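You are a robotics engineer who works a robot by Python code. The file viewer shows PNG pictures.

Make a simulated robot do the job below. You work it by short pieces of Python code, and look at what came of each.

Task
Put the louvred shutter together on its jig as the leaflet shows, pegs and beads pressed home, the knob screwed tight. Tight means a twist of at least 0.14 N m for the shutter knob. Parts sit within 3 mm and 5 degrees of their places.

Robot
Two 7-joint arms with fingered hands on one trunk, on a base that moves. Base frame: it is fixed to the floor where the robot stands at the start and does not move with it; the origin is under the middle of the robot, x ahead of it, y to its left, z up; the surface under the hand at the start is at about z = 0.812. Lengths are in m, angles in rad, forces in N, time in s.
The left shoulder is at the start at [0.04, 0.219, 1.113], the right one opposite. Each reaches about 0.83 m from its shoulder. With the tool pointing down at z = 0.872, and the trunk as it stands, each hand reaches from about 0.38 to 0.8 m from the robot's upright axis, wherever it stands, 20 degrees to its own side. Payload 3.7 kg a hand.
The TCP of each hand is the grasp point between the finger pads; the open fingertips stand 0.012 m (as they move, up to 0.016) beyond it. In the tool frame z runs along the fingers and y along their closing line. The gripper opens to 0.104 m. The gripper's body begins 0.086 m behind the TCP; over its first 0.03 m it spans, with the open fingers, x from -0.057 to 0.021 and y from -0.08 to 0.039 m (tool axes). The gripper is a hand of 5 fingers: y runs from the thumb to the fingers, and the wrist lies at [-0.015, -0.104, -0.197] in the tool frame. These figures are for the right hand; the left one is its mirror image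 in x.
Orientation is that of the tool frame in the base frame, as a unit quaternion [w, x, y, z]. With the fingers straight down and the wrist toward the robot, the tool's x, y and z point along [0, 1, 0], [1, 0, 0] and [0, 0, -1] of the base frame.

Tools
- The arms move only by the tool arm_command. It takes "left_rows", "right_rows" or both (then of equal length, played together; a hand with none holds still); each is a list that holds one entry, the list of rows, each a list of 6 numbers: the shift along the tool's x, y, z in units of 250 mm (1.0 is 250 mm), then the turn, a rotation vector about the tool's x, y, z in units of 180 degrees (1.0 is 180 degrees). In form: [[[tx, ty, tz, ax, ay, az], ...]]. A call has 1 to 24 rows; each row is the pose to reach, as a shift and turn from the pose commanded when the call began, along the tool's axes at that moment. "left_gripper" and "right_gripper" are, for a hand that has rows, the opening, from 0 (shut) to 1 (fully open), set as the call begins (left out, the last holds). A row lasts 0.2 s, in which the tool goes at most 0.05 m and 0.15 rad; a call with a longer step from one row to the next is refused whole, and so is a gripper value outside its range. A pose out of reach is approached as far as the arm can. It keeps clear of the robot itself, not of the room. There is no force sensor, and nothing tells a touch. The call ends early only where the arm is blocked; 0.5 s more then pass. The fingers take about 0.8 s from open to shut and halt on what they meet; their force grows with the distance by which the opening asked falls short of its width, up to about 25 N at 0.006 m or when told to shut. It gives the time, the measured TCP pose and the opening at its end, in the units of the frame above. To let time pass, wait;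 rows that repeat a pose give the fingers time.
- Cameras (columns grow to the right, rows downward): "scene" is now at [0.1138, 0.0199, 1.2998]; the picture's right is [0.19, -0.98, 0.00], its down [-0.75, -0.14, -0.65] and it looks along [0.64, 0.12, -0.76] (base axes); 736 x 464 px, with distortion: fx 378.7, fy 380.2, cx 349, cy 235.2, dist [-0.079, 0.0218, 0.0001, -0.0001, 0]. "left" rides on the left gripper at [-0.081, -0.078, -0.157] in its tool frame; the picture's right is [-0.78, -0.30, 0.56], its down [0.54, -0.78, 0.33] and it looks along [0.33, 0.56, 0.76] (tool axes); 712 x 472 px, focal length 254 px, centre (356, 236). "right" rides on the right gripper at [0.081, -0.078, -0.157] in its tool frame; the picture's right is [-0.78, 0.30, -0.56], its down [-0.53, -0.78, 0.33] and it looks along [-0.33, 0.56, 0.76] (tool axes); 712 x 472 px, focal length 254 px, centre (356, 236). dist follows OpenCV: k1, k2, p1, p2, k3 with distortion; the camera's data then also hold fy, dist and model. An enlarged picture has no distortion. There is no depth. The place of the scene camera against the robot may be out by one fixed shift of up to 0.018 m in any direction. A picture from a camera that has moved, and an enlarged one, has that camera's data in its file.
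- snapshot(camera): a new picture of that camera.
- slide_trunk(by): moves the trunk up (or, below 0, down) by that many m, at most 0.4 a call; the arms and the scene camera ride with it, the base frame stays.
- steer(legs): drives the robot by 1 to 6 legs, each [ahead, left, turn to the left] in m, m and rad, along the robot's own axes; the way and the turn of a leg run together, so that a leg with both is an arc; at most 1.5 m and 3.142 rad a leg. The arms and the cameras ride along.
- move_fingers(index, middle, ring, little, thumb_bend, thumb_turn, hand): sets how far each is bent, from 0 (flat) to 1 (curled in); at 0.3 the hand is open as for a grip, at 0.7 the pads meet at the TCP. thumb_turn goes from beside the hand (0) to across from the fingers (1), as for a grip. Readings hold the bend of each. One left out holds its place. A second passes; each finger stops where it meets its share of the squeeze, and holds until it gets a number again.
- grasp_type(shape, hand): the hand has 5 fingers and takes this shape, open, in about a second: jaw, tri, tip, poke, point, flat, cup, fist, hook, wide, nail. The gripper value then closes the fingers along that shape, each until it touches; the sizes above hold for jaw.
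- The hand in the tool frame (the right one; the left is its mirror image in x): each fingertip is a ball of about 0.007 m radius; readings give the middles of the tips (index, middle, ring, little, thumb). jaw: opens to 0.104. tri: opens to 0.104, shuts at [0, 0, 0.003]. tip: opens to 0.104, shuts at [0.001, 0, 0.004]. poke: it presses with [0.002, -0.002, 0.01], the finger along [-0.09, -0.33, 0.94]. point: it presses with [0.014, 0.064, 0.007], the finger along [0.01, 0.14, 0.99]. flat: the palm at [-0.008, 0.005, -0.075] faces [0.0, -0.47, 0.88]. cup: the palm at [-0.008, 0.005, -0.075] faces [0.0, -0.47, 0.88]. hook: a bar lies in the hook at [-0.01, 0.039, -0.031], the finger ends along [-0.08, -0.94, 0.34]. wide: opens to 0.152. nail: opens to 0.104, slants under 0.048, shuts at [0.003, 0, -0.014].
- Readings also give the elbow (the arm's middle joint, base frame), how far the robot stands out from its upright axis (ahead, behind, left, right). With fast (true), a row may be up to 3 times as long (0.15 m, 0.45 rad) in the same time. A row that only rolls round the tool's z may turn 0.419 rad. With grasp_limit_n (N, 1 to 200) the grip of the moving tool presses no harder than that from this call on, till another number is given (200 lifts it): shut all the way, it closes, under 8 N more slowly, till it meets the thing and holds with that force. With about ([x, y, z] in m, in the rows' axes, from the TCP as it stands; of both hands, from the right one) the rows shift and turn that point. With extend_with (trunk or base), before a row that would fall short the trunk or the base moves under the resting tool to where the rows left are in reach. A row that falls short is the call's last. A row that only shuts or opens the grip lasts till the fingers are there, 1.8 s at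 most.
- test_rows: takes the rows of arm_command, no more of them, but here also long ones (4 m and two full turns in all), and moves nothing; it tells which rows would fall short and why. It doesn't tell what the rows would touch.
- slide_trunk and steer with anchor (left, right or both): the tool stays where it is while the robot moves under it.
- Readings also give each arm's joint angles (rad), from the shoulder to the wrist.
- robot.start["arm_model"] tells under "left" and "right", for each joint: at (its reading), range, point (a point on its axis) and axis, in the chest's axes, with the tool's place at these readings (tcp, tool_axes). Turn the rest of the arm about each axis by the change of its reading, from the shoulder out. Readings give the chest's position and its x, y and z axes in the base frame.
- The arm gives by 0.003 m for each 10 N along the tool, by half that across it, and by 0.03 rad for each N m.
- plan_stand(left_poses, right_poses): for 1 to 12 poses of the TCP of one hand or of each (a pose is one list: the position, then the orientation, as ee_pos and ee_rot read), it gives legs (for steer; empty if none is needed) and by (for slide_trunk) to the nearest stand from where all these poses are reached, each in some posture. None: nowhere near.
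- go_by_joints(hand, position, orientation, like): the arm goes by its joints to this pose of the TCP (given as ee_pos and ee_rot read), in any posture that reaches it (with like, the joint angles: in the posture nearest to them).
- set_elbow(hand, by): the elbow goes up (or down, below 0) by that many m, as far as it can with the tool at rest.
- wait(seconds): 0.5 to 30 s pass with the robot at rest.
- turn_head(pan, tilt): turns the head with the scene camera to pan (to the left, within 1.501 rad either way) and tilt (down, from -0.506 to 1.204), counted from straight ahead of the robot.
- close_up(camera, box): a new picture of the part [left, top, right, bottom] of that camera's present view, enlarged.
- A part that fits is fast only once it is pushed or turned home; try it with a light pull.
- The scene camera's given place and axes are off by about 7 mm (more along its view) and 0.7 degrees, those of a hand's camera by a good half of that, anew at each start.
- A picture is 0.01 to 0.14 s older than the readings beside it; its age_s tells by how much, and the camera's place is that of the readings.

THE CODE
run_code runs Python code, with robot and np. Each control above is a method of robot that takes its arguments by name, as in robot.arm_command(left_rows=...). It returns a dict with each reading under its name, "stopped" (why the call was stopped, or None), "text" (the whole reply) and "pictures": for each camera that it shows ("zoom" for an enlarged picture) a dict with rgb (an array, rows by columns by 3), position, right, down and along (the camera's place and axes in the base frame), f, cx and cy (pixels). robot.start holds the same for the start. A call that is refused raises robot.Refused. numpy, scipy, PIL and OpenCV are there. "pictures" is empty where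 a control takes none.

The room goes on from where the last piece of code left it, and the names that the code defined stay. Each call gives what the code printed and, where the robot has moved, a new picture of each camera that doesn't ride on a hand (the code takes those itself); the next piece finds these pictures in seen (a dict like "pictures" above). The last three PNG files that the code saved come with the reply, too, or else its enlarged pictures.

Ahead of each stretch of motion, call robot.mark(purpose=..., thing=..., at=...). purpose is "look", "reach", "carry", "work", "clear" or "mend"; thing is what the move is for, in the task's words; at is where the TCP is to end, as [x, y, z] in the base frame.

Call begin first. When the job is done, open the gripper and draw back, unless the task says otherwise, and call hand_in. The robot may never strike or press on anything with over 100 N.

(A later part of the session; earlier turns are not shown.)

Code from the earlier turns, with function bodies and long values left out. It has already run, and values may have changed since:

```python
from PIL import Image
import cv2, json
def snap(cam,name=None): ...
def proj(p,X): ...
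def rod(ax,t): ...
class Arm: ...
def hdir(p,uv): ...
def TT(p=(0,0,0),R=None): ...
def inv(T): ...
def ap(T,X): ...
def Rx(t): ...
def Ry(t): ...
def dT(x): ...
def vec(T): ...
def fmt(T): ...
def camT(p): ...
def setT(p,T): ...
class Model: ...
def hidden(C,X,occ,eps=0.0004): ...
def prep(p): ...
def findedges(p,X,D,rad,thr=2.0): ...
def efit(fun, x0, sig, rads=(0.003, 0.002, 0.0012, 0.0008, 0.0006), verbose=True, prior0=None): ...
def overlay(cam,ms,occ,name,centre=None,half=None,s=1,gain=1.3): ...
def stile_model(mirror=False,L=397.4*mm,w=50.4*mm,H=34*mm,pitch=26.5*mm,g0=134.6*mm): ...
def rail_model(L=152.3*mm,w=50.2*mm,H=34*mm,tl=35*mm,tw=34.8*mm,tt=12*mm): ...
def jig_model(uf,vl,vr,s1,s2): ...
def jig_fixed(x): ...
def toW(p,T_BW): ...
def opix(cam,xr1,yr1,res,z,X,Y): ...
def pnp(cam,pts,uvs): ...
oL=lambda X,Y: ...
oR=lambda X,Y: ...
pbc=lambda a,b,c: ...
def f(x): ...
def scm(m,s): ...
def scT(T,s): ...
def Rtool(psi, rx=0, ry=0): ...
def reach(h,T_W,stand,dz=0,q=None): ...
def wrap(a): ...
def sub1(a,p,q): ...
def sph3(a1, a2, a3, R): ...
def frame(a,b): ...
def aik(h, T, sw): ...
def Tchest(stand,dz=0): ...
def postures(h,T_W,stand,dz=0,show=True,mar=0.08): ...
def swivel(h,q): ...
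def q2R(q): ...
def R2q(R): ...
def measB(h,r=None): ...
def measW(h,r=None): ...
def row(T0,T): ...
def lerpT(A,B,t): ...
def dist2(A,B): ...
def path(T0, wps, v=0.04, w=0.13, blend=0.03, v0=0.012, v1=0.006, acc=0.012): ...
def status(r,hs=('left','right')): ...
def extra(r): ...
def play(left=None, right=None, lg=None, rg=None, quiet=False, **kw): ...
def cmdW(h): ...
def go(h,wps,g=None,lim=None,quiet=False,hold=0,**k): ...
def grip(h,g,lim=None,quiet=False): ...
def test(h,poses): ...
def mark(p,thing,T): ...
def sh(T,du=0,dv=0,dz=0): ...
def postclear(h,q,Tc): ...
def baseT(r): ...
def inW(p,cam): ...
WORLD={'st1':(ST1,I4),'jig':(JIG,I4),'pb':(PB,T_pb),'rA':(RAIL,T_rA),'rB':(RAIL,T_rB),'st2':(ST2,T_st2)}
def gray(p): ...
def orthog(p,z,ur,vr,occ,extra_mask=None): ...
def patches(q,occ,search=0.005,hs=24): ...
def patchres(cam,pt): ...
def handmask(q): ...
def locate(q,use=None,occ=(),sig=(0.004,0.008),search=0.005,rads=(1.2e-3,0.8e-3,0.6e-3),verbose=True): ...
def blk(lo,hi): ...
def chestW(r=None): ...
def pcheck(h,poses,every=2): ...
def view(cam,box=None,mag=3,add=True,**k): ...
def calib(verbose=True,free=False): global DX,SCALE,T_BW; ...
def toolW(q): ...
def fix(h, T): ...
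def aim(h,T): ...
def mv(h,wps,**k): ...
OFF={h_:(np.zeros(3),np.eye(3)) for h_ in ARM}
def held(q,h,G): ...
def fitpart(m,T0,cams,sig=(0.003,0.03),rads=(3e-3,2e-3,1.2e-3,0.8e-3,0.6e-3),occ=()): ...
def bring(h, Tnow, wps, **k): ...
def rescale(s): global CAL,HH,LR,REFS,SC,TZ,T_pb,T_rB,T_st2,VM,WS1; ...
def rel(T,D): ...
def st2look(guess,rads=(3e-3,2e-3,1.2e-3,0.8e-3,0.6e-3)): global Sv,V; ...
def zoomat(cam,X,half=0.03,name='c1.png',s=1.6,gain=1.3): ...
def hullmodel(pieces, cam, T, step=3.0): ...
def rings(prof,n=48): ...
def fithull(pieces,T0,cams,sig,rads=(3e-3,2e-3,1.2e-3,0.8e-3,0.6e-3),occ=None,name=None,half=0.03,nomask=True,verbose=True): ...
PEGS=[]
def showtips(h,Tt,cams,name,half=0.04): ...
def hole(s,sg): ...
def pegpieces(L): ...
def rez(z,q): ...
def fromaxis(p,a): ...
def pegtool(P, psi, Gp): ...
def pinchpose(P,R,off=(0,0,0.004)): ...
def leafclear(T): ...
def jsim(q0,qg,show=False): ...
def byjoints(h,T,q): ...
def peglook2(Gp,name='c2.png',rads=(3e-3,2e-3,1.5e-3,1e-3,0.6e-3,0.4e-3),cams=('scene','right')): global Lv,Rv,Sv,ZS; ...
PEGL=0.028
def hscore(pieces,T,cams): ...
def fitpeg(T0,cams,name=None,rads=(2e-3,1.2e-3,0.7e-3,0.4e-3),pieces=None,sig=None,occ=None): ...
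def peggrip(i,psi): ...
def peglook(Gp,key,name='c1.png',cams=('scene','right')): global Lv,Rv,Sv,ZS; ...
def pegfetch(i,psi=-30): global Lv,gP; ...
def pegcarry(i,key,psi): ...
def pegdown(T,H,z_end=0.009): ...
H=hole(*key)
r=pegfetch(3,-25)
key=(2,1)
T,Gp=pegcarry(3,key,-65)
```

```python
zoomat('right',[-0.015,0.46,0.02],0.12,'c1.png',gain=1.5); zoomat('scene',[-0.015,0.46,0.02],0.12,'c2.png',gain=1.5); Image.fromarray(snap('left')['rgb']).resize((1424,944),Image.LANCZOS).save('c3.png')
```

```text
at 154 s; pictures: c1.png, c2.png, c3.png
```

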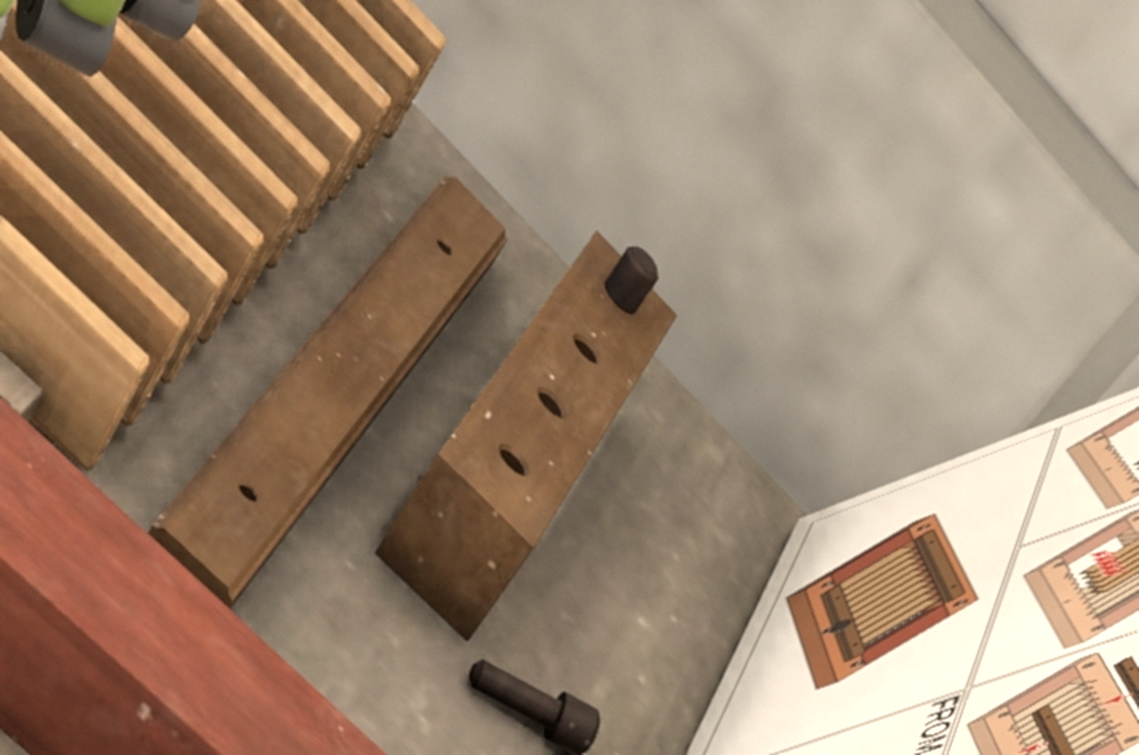

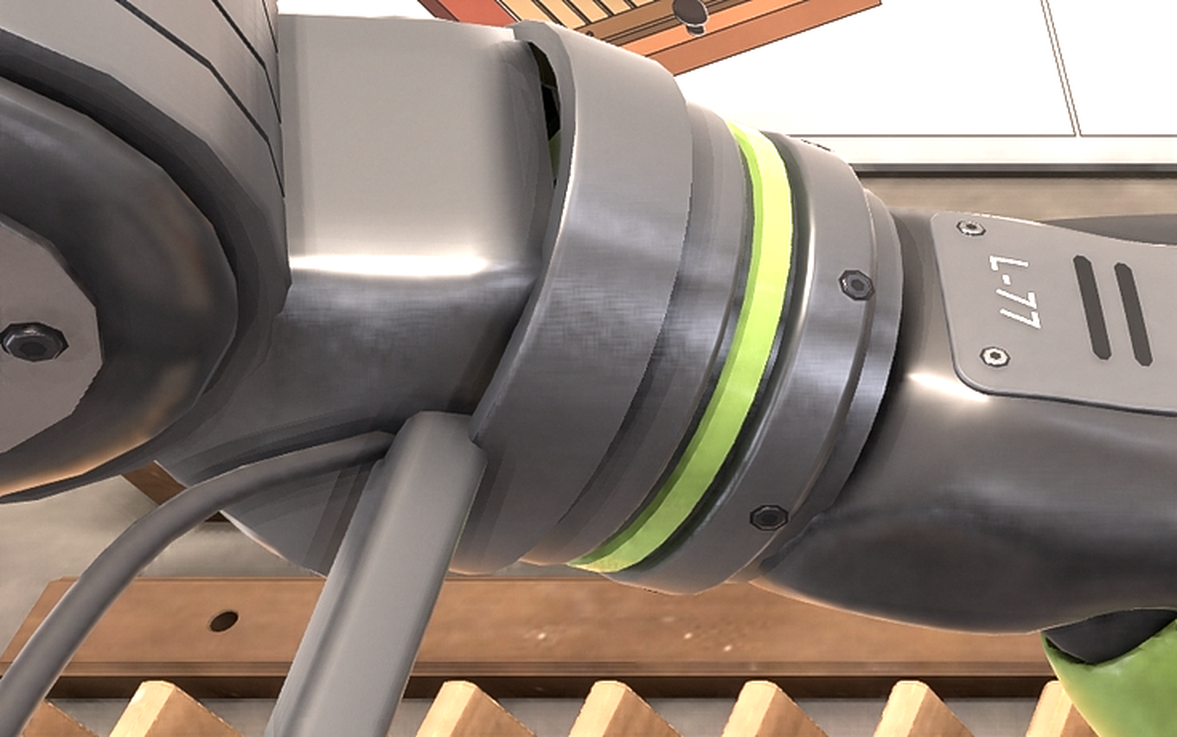

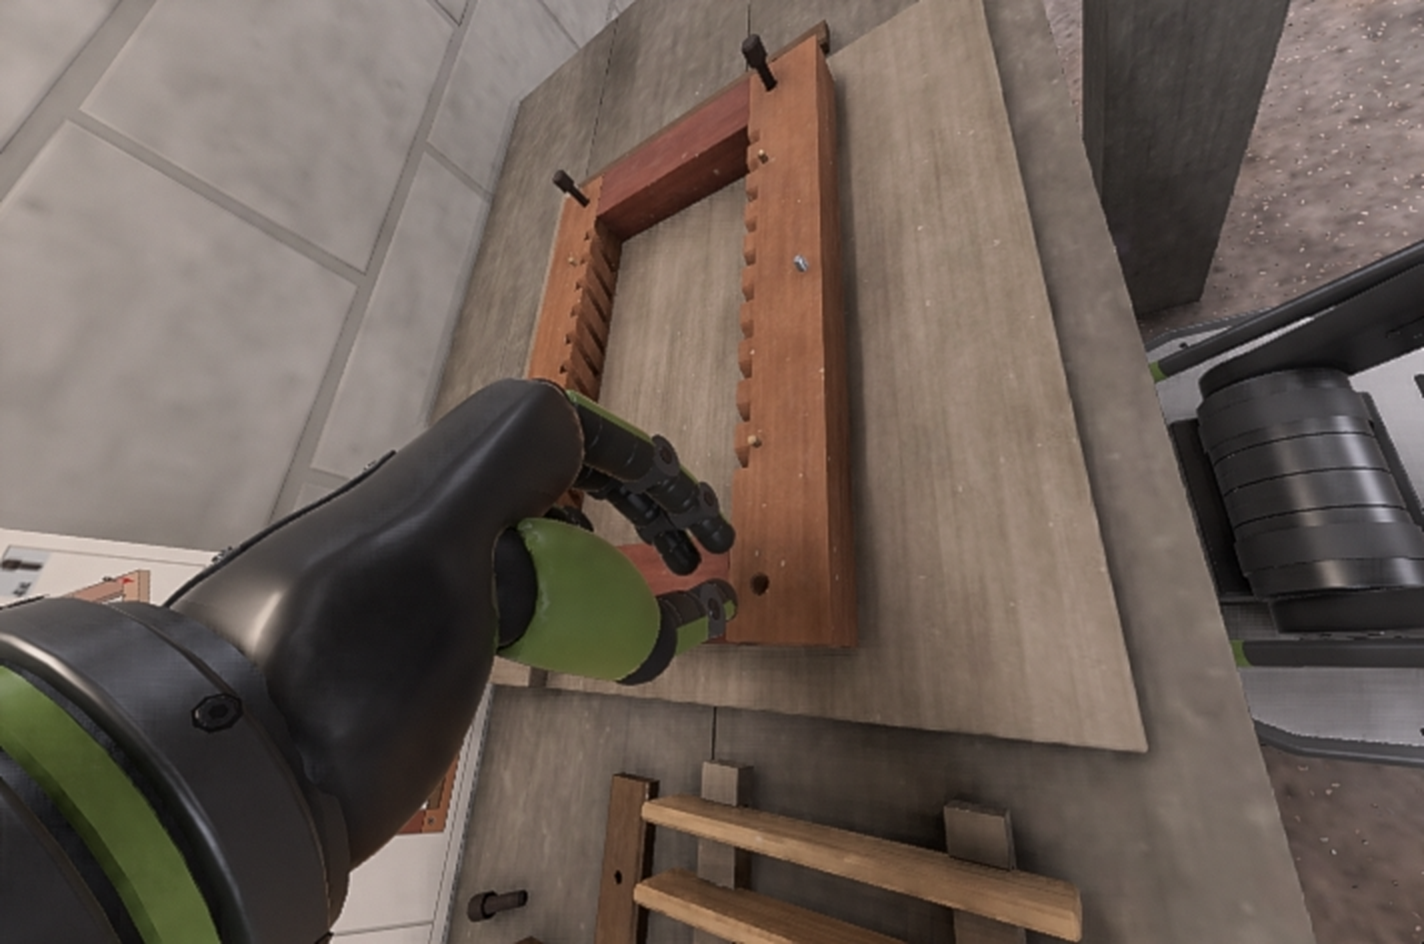

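```python
import inspect, os
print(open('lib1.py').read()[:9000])
Sv=view('scene',[0,0,736,464],2,add=False)
Image.fromarray((Sv['rgb']*1.2).clip(0,255).astype(np.uint8)).save('s.png')
p=snap('left'); Image.fromarray((p['rgb']*1.3).clip(0,255).astype(np.uint8)).resize((1424,944)).save('l.png')
p=snap('right'); Image.fromarray((p['rgb']*1.3).clip(0,255).astype(np.uint8)).resize((1424,944)).save('r.png')
```

```text
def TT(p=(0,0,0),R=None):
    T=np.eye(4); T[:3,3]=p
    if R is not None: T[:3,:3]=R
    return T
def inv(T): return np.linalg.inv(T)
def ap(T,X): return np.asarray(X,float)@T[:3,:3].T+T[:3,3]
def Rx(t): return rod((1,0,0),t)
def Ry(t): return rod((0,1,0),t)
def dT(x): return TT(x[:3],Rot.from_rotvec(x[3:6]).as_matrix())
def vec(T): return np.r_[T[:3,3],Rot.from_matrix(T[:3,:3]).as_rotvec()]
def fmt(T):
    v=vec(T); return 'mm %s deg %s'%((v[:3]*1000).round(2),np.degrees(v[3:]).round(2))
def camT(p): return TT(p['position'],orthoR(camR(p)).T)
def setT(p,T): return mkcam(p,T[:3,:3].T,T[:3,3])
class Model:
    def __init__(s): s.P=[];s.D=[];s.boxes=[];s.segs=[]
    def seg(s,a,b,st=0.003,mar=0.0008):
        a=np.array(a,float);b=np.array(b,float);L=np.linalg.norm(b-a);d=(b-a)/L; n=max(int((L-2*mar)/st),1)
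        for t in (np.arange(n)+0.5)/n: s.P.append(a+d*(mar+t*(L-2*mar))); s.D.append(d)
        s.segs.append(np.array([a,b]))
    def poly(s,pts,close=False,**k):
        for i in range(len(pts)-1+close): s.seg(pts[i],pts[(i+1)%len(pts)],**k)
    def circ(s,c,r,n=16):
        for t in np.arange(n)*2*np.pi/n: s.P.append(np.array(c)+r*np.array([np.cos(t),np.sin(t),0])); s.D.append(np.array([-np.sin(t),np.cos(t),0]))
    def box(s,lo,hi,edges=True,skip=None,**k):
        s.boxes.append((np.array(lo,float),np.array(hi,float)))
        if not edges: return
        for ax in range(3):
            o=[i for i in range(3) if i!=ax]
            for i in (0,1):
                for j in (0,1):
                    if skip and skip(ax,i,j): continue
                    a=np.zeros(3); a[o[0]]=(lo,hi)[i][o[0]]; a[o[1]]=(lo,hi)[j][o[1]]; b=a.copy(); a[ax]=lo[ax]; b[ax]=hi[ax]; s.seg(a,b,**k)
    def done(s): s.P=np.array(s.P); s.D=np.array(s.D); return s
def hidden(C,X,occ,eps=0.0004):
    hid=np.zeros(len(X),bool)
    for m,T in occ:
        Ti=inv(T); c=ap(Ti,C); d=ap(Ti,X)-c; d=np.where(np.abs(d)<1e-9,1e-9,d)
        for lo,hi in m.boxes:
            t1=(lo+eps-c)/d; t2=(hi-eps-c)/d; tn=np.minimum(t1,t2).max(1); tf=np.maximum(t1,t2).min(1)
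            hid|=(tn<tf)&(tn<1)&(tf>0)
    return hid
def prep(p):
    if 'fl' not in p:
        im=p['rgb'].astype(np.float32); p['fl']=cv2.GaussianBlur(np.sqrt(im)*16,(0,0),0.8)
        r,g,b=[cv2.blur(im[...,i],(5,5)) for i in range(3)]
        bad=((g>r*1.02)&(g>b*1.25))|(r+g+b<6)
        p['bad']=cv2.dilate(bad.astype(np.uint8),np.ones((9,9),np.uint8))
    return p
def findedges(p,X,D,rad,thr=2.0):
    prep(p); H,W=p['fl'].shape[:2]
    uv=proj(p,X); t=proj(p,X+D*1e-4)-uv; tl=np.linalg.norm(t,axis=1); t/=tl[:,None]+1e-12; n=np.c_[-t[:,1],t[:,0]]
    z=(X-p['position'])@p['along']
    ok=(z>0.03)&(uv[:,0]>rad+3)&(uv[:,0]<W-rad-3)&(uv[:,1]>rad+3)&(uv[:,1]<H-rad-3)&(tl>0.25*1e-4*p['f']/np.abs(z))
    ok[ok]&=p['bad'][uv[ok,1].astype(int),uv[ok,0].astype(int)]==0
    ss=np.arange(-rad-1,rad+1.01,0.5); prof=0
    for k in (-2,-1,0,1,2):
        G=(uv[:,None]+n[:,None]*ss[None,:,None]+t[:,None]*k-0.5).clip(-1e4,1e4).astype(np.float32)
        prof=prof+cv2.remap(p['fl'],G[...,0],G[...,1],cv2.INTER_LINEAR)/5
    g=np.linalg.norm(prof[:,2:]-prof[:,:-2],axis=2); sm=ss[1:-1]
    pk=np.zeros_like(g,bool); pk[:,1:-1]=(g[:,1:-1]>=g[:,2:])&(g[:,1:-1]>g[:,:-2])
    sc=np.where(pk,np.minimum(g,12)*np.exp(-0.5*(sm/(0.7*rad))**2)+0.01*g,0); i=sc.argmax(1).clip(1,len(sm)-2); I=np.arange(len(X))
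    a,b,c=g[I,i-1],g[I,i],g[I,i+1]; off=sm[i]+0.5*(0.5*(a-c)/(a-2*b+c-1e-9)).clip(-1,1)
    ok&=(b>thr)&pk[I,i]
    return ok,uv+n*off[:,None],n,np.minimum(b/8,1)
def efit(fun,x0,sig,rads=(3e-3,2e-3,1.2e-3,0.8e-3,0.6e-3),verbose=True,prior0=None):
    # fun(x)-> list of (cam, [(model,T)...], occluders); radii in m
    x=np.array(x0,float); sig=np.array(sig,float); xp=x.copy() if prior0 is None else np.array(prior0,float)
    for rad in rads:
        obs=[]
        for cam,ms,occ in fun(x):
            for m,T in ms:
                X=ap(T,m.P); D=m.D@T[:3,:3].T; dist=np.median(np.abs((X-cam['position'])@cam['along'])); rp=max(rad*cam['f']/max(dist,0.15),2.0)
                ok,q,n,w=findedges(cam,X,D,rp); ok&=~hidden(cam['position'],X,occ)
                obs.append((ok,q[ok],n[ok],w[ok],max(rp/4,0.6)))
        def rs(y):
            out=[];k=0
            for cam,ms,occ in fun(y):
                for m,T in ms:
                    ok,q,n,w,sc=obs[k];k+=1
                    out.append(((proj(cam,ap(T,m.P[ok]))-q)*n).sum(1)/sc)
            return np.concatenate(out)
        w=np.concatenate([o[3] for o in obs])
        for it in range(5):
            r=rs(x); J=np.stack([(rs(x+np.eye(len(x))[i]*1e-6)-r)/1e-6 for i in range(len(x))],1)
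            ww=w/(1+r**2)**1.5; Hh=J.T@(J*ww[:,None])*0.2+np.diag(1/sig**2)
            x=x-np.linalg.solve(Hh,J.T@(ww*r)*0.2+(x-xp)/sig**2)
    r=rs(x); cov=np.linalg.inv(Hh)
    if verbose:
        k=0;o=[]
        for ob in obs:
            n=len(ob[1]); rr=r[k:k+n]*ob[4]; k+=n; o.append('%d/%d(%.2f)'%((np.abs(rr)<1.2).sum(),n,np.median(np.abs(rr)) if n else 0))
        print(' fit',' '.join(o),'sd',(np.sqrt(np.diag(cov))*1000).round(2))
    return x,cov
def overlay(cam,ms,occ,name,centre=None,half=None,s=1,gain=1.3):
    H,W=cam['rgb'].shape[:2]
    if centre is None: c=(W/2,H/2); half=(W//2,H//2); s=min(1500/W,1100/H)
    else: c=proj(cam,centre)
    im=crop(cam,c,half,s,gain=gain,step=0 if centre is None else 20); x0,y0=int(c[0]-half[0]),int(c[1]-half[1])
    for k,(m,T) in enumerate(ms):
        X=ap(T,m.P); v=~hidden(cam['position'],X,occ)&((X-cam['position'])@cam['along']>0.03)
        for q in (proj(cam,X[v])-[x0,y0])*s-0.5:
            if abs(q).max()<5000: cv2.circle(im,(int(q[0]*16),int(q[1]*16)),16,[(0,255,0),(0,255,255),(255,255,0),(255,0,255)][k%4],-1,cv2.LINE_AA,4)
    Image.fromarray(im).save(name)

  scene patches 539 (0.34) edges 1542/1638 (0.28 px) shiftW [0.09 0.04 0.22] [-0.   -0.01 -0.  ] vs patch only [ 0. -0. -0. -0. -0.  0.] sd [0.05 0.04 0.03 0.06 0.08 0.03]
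at 154 s; pictures: s.png, l.png, r.png
```

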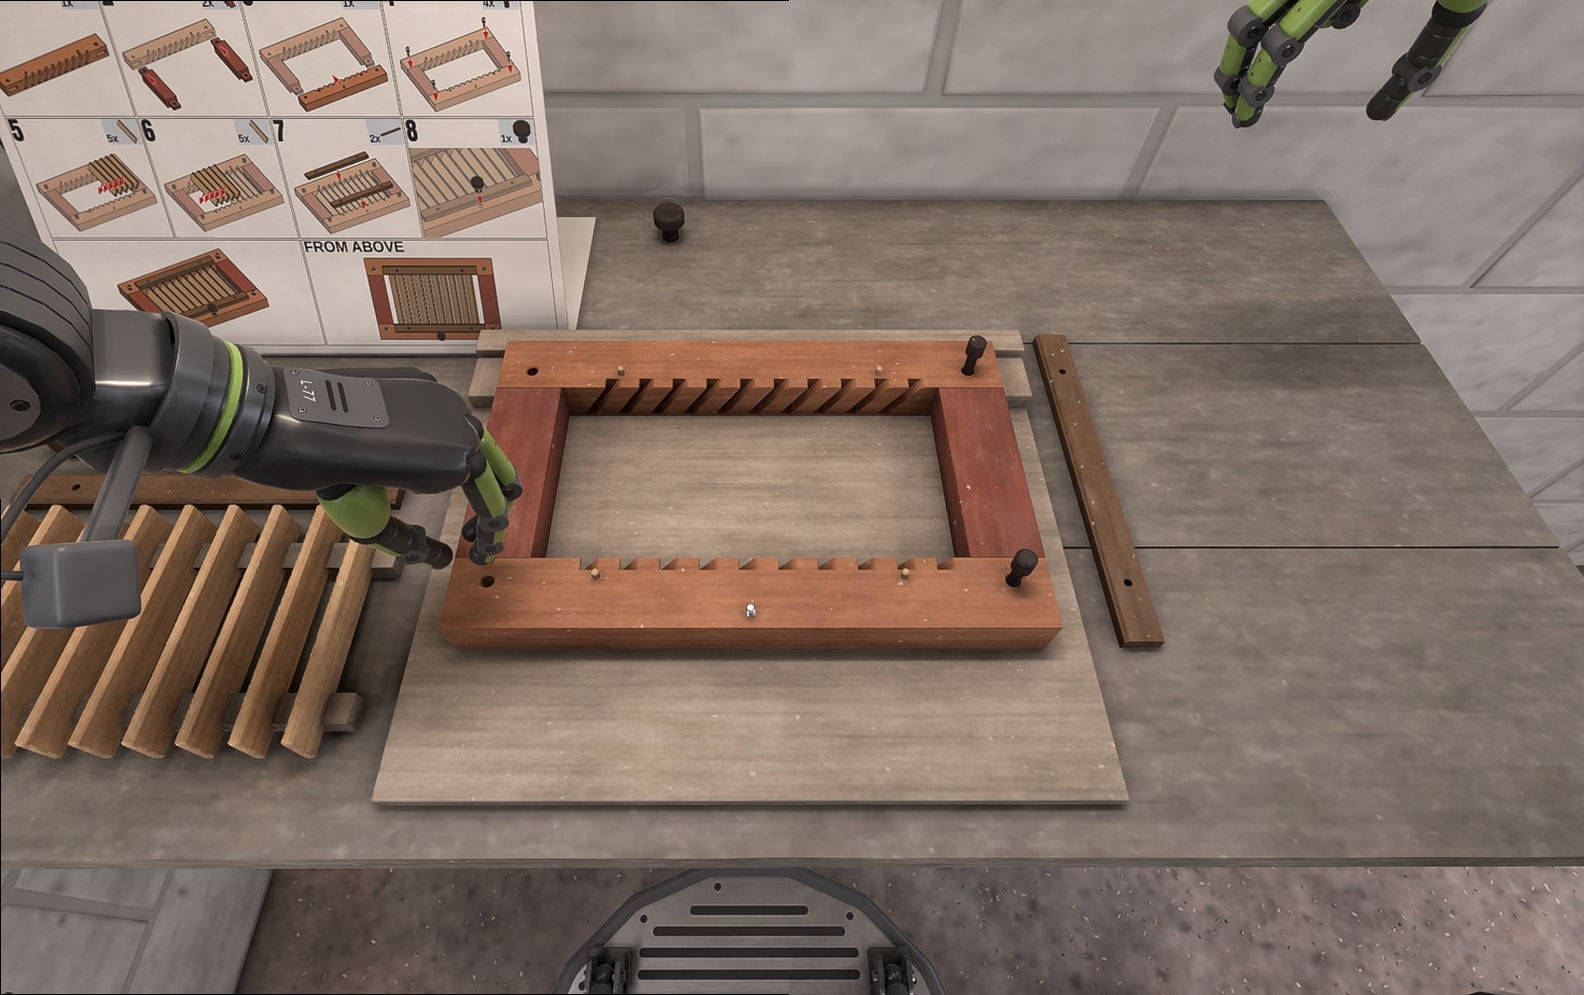

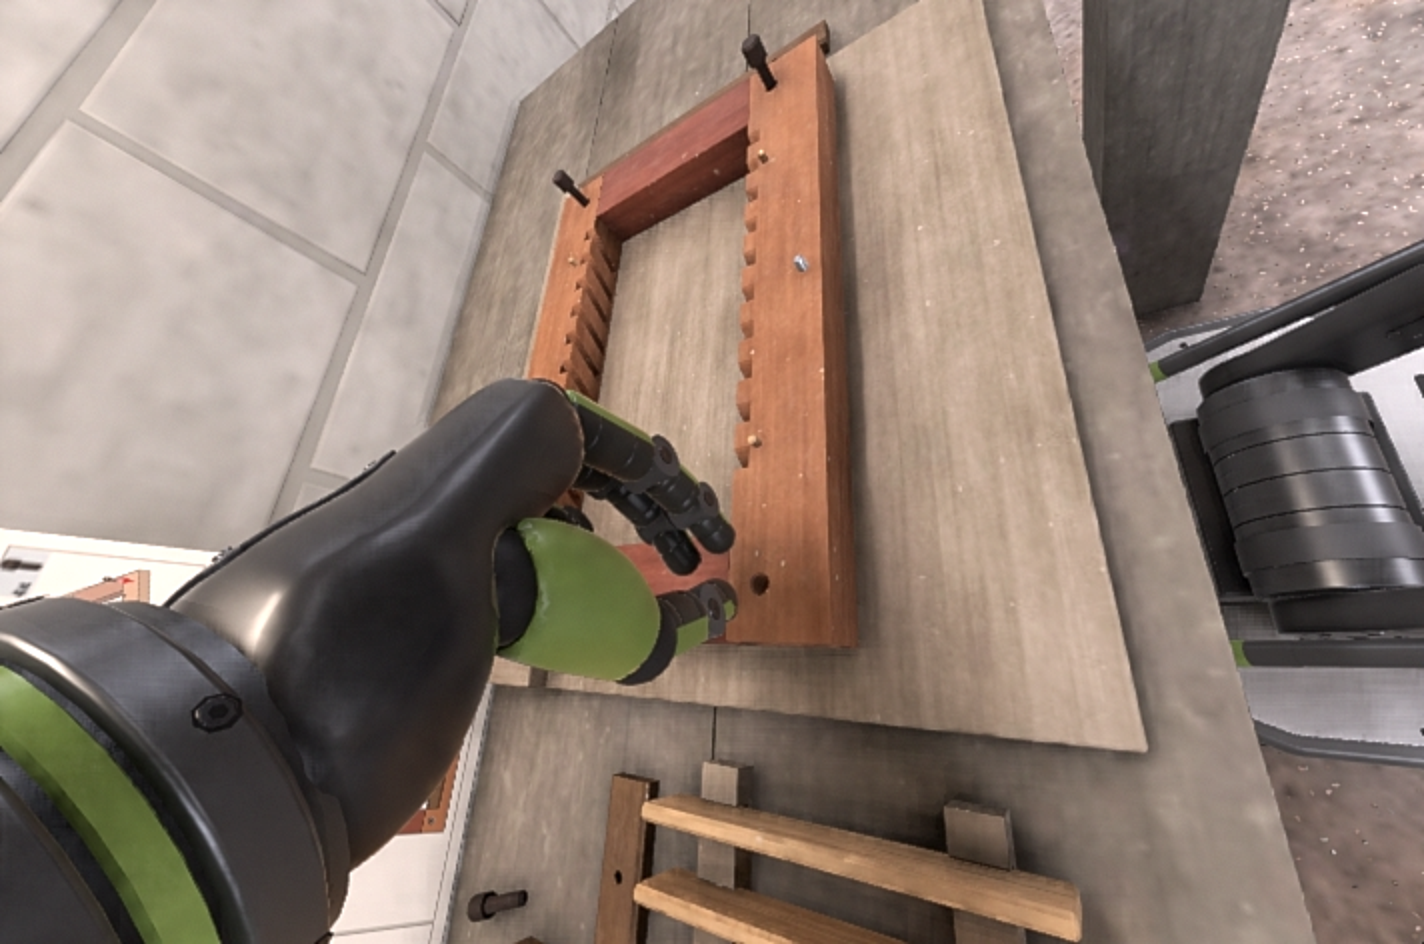

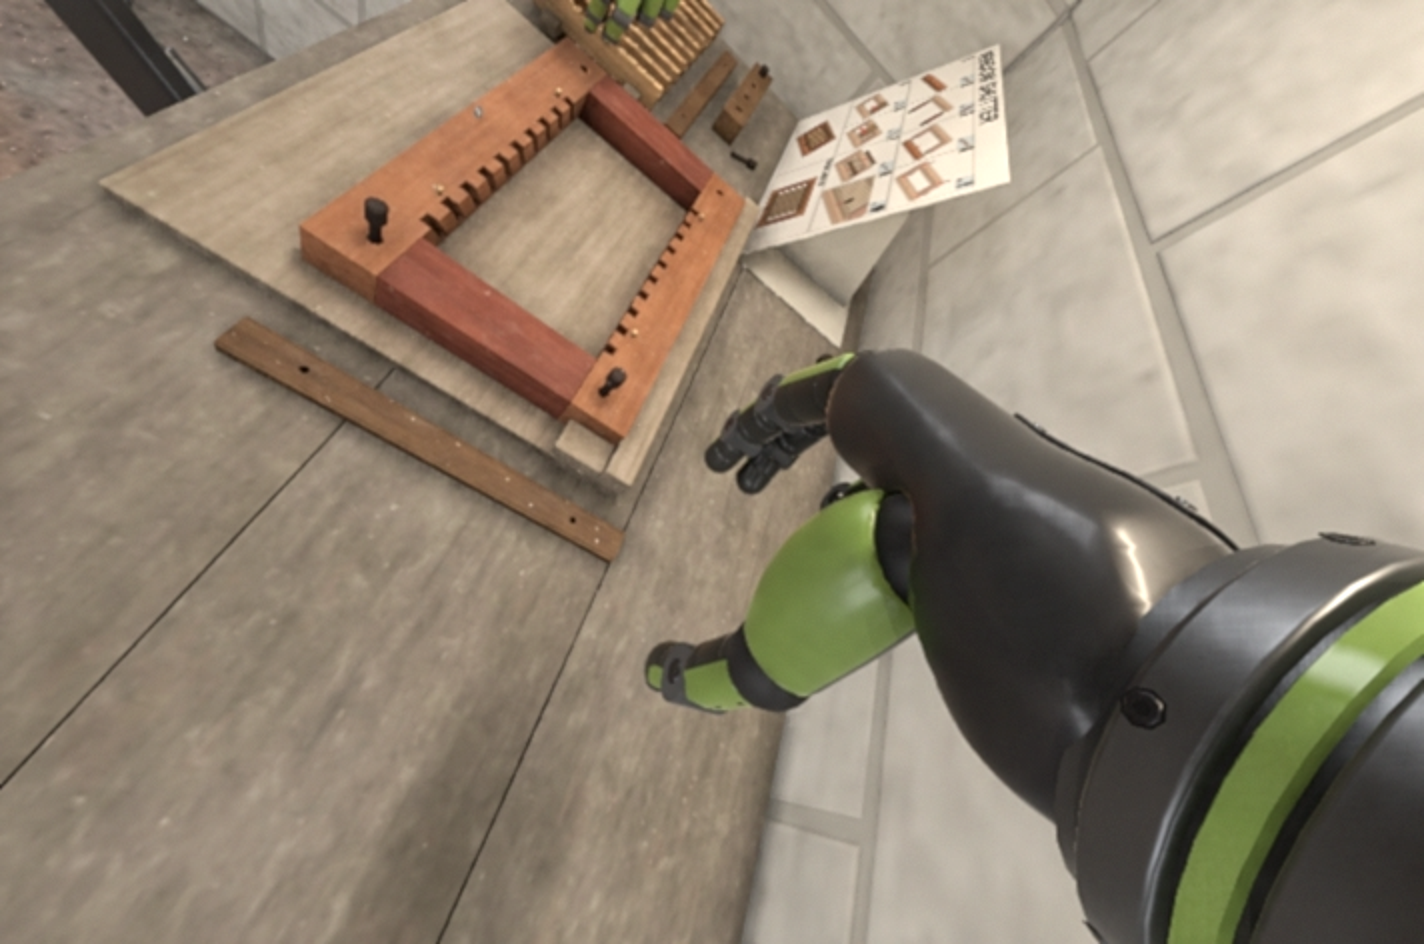

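```python
print(WORLD.keys()); print(OFF['left'][0],[ (P[:3,3]*1000).round(1) for P in PEGS])
gP=peggrip(3,-30); C=cmdW('left')
mark('mend','peg',gP); OFF['left']=(np.array([-0.0007,-0.0002,0.0007]),np.eye(3))
r=mv('left',[sh(gP,-0.02,-0.06,0.062),(sh(gP,0,0,0.018),0.015)],g=0.26)
Lv=view('left',[200,0,712,472],2.5,add=False); print(rel(toolW(Lv),gP), rel(measW('left'),gP))
Rv=view('right',[60,0,420,280],3,add=False)
Sv=view('scene',[0,130,560,390],2.5,add=False)
Pp=PEGS[3][:3,3]
zl=rez(zoomat('left',Pp,0.04,'c1.png'),Lv); zr=rez(zoomat('right',Pp+[0,0,0.015],0.04,'c2.png'),Rv); zs=rez(zoomat('scene',Pp+[0,0,0.015],0.04,'c3.png'),Sv)
print(r['left_fingertips'])
```

```text
dict_keys(['jig', 'pb', 'rack', 'b1', 'b2', 'leaf', 'knob', 'st1', 'st2', 'rA', 'rB'])
[-0.0014 -0.0001  0.0015] [array([-15.9, 385.6,  22.2]), array([-15.4, 431.1,  21.7]), array([-15.6, 475.9,  21.9]), array([-15.4, 521. ,  21.8])]
["left joints allow a turn about the tool's z of: [1.047, -3.491]"]
t 157.6 stopped None out [0.622, 0.374, 0.642, 0.5] chest z 1.1131
  left W [-15.8 522.7  55. ] err [1.1 1.4 1.5] [0.01 0.24 0.13] grip 0.0267 q [ 1.16  1.4  -1.22  1.28  1.96 -1.   -0.8 ] elb [-0.39  0.53  0.27]
  left patches 20 (0.48) edges 226/229 (0.34 px) shiftW [-0.39  0.74 -1.82] [-0.24 -0.06 -0.18] vs patch only [-0.8  1.5  1.7  5.5  4.6 -1.6] sd [0.35 0.44 0.39 1.5  1.47 0.56]
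off mm [ 1.13  1.39 18.37] deg [-0.18  0.04 -0.04] off mm [ 0.43  1.22 20.19] deg [0.01 0.24 0.13]
  right patches 241 (0.40) edges 1832/1981 (0.31 px) shiftW [-0.48 -0.87  0.15] [ 0.   -0.06  0.04] vs patch only [-0.  -0.1  0.  -0.1  0.  -0. ] sd [0.09 0.07 0.06 0.12 0.14 0.1 ]
  scene patches 267 (0.27) edges 1781/1913 (0.33 px) shiftW [0.19 0.02 0.31] [ 0.    0.01 -0.  ] vs patch only [-0. -0. -0. -0.  0. -0.] sd [0.09 0.1  0.05 0.17 0.15 0.07]
[[-0.0083, 0.021, 0.0041], [0.0088, 0.0211, 0.0041], [0.0248, -0.0071, -0.0555], [0.0369, -0.009, -0.0623], [0.0004, -0.0217, 0.003]]
at 158 s; pictures: scene, c1.png, c2.png, c3.png
```

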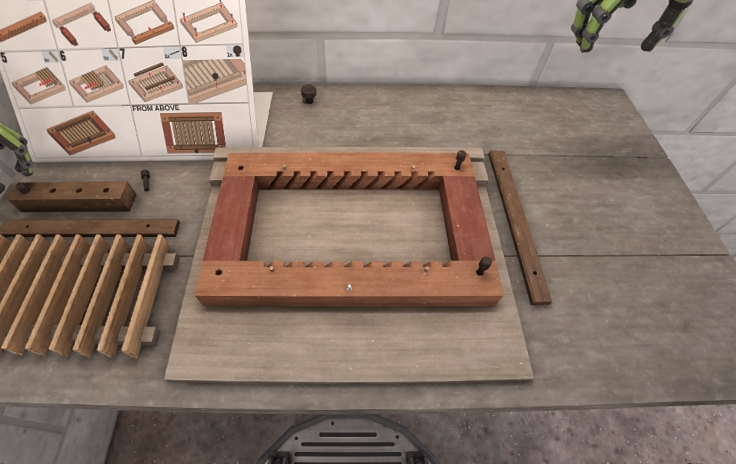

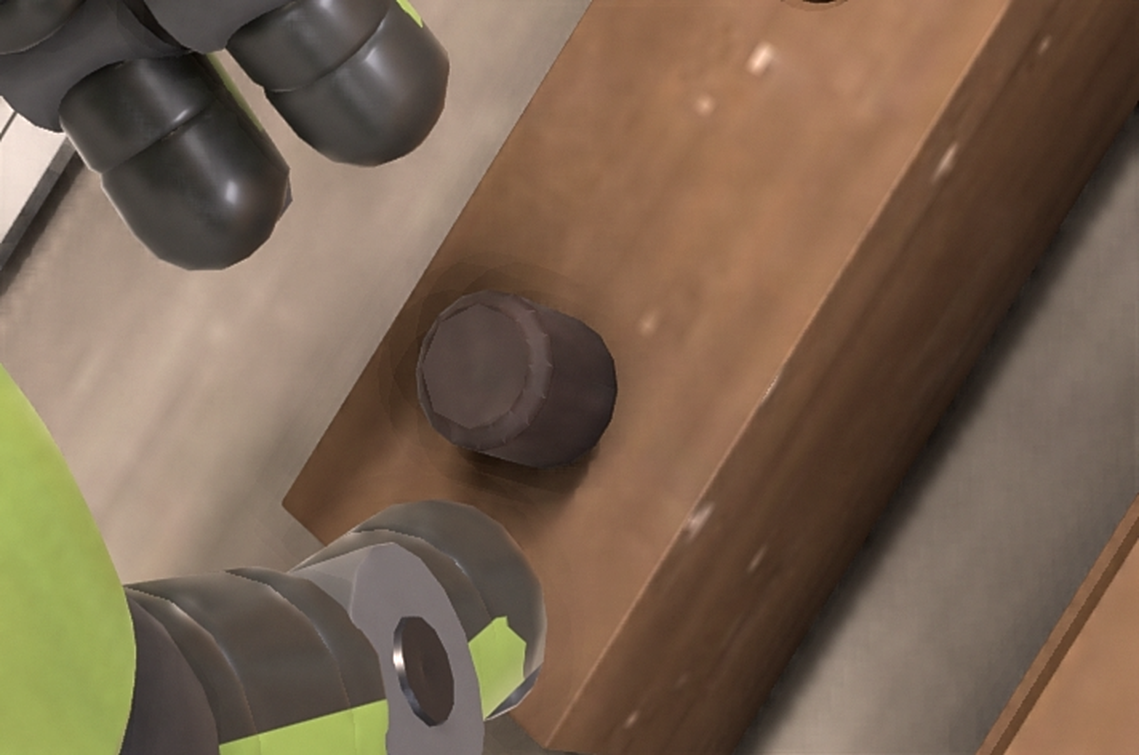

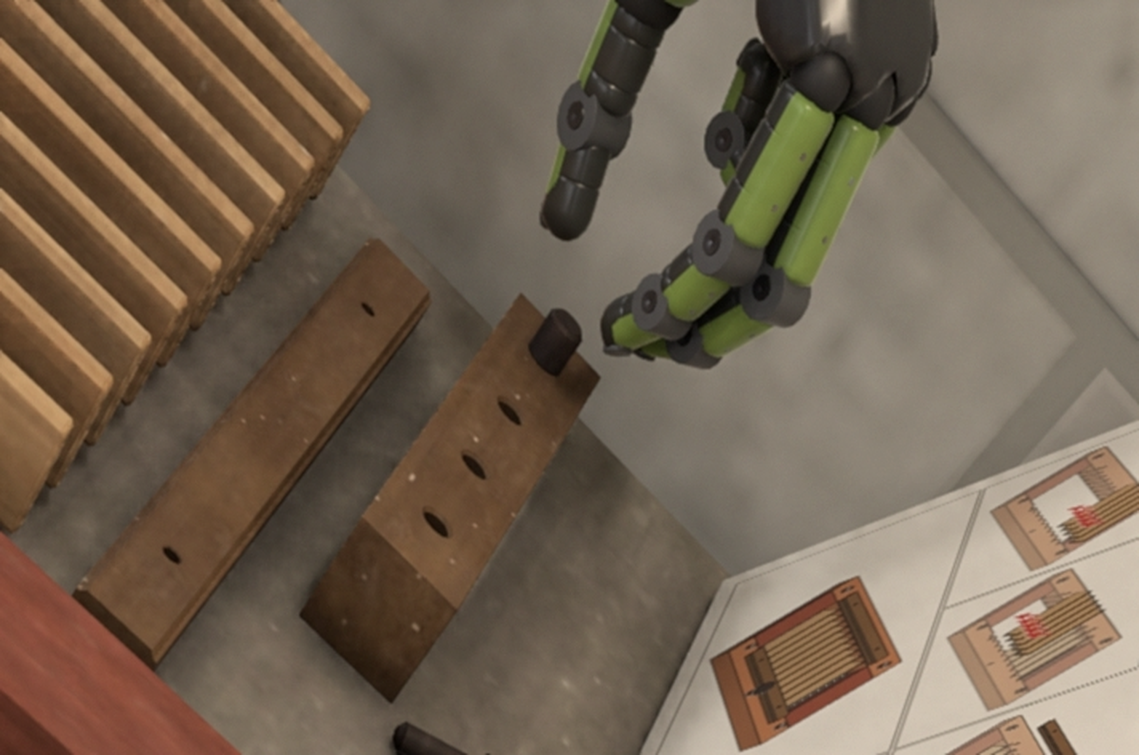

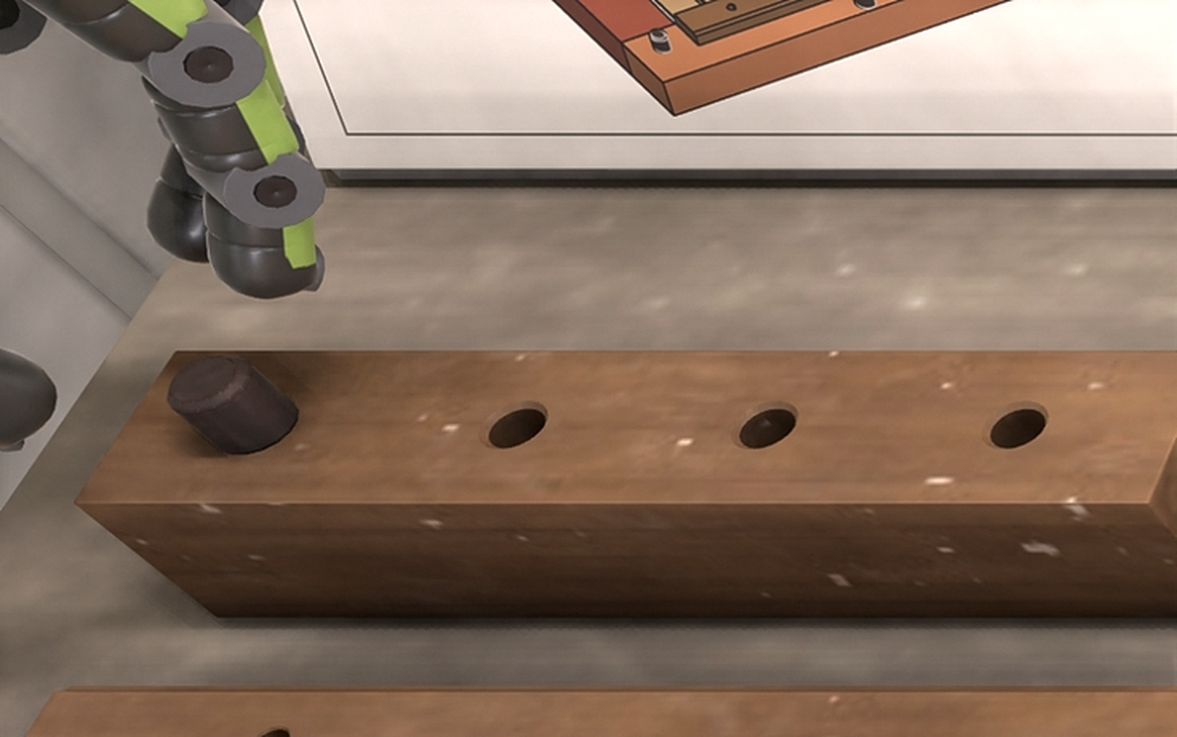

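```python
def tipsover(z,T,tips,name,rad=0.007,which=(0,1,4),s=1.6,gain=1.5,col=(0,255,0),im=None):
    if im is None: im=np.array(Image.fromarray((z['rgb']*gain).clip(0,255).astype(np.uint8)).resize((int(z['rgb'].shape[1]*s),int(z['rgb'].shape[0]*s)),Image.LANCZOS))
    for i in which:
        X=ap(T,tips[i]); d=X-z['position']; d/=np.linalg.norm(d); a=np.cross(d,[0,0,1.]); a/=np.linalg.norm(a); b=np.cross(d,a)
        for t in np.arange(40)*2*np.pi/40:
            q=proj(z,X+rad*(a*np.cos(t)+b*np.sin(t)))*s-0.5; cv2.circle(im,(int(q[0]*16),int(q[1]*16)),16,col,-1,cv2.LINE_AA,4)
    if name: Image.fromarray(im).save(name)
    return im
tips=r['left_fingertips']
for z,n in ((zl,'c1.png'),(zr,'c2.png'),(zs,'c3.png')):
    im=tipsover(z,toolW(Lv),tips,None); tipsover(z,measW('left'),tips,n,col=(255,255,0),im=im)
Tp=fitpeg(PEGS[3],[zl,zr,zs],None); print(fmt(Tp))
Tp=fitpeg(PEGS[3],[zr,zs],None); print(fmt(Tp))
```

```text
fit 72/102(0.50) 32/32(0.14) 56/61(0.31) sd [ 0.14  0.08  0.12 10.72 18.27  0.1 ]
mm [-15.53 521.85  21.7 ] deg [-2.2  -0.72  0.  ]
 fit 32/32(0.10) 57/61(0.36) sd [ 0.25  0.38  0.19 46.5  32.24  0.1 ]
mm [-15.55 521.89  21.62] deg [-1.75 -0.81 -0.  ]
at 158 s; pictures: c1.png, c2.png, c3.png
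```

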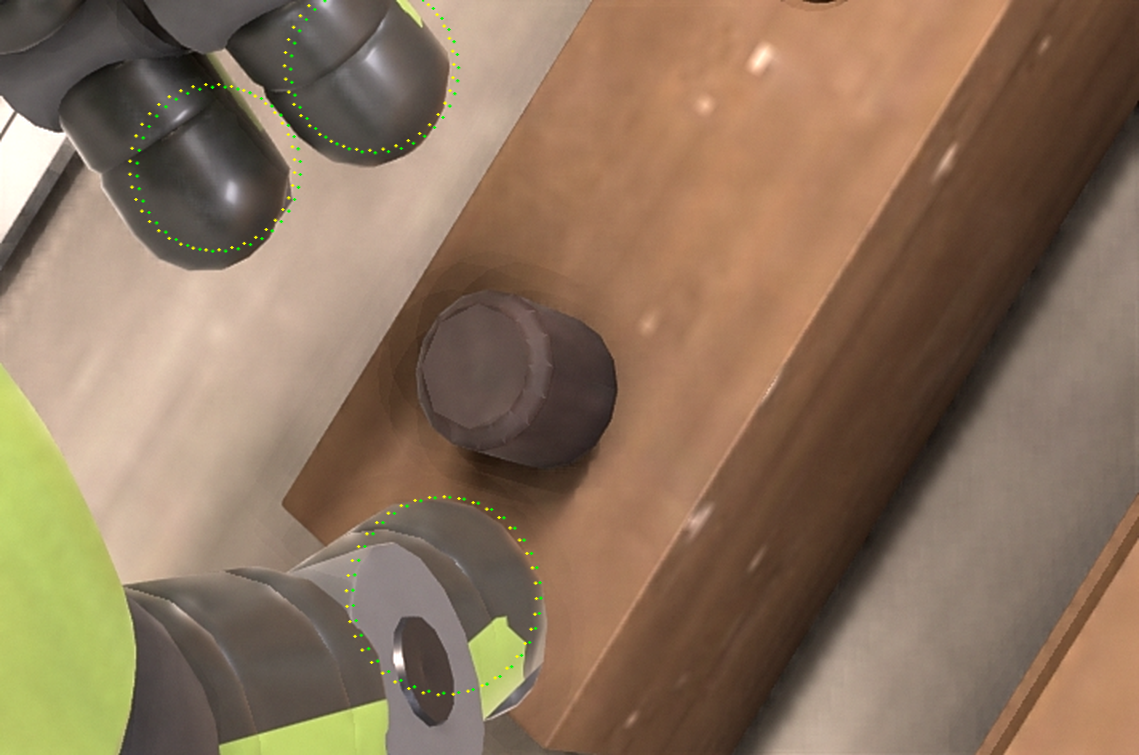

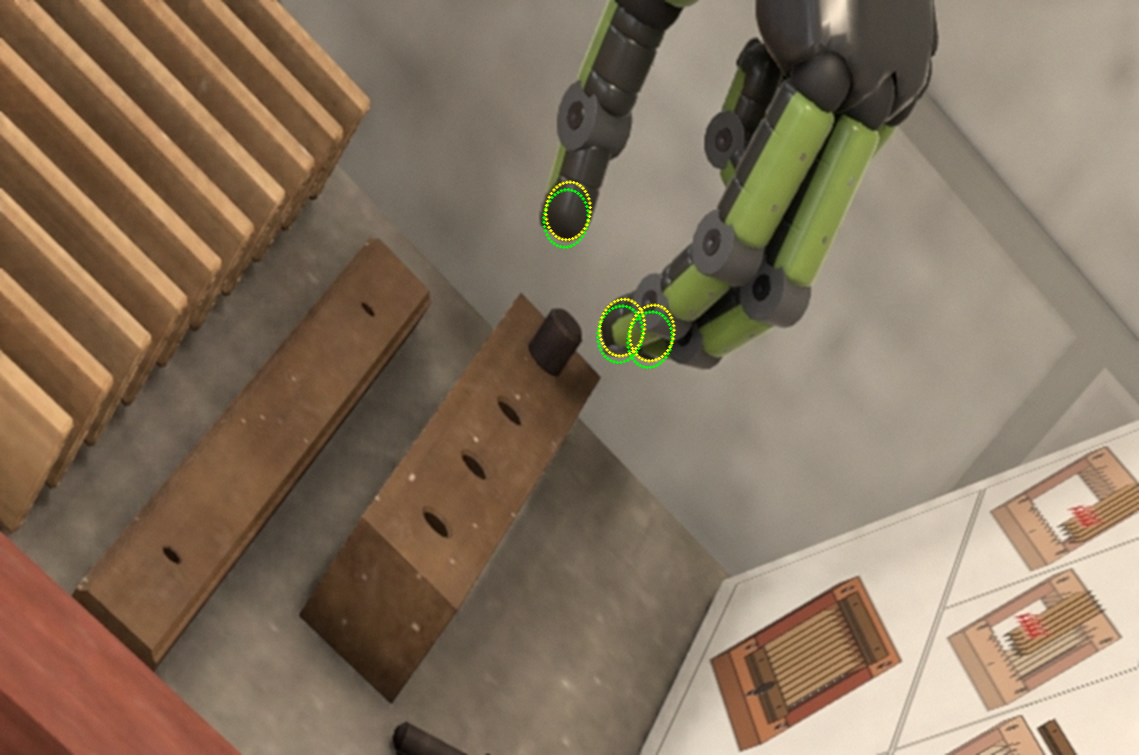

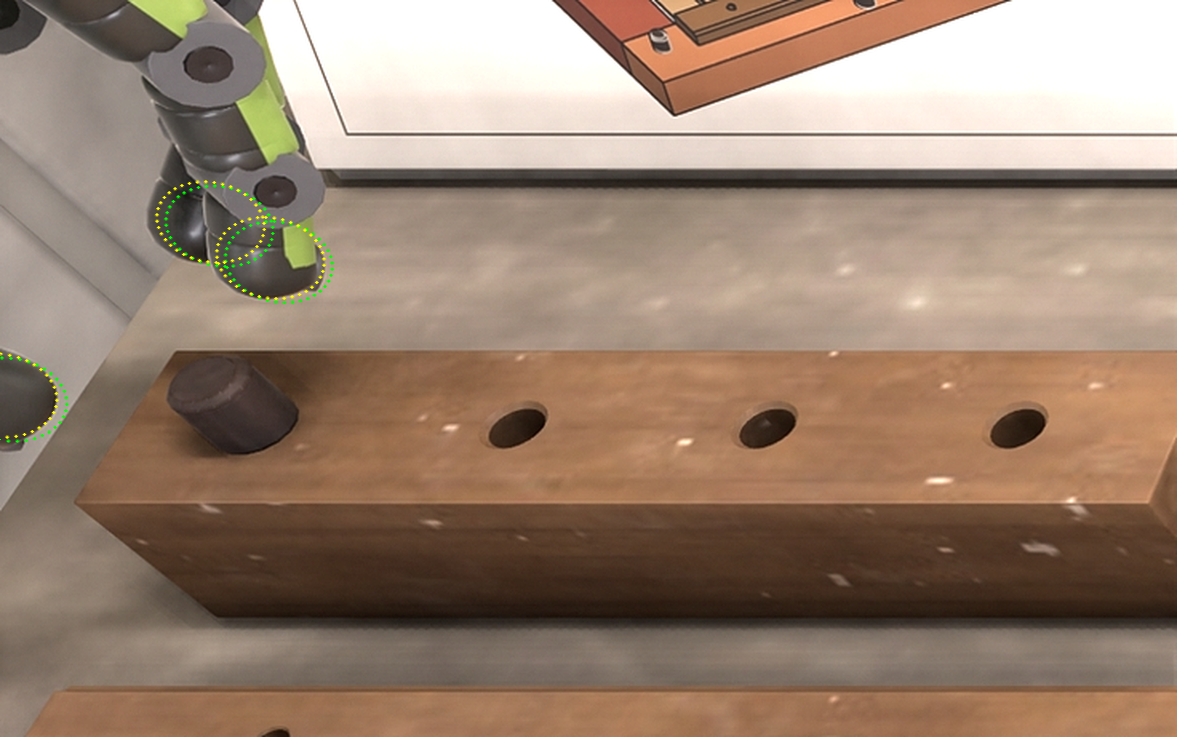

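```python
PEGS[3]=TT([-0.01555,0.5219,0.0217]); gP=peggrip(3,-30)
Tt=measW('left'); Tt[:3,3]=[-0.0156,0.5227,0.0548]; fix('left',Tt)
mark('reach','peg',gP)
r=mv('left',[(sh(gP,0,0,-0.0003),0.008)])
r=grip('left',0.072,lim=5); print(r['left_fingertips'])
z=zoomat('left',Pp,0.04,'c1.png'); z=zoomat('scene',Pp+[0,0,0.01],0.04,'c2.png')
```

```text
offset [-1.3 -1.4 -1.3] [-0.01 -0.24 -0.13]
["left joints allow a turn about the tool's z of: [1.047, -3.491]"]
t 158.6 stopped None out [0.622, 0.374, 0.642, 0.5] chest z 1.1131
  left W [-17.7 521.   33.3] err [0.1 0.  0.1] [0.02 0.48 0.26] grip 0.0267 q [ 1.11  1.39 -1.23  1.27  1.99 -0.95 -0.83] elb [-0.39  0.53  0.28]
["left joints allow a turn about the tool's z of: [1.047, -3.491]"]
t 159.9 stopped None out [0.622, 0.374, 0.642, 0.5] chest z 1.1131
  left W [-17.4 520.6  33.4] err [ 0.3 -0.4  0.2] [0.02 0.48 0.26] grip 0.0112 q [ 1.11  1.39 -1.23  1.27  1.99 -0.95 -0.83] elb [-0.39  0.53  0.28]
[[-0.0096, 0.0104, 0.004], [0.0086, 0.0107, 0.0027], [0.0239, -0.0064, -0.0592], [0.0362, -0.0078, -0.0647], [-0.0005, -0.0118, 0.0013]]
at 160 s; pictures: scene, c1.png, c2.png
```

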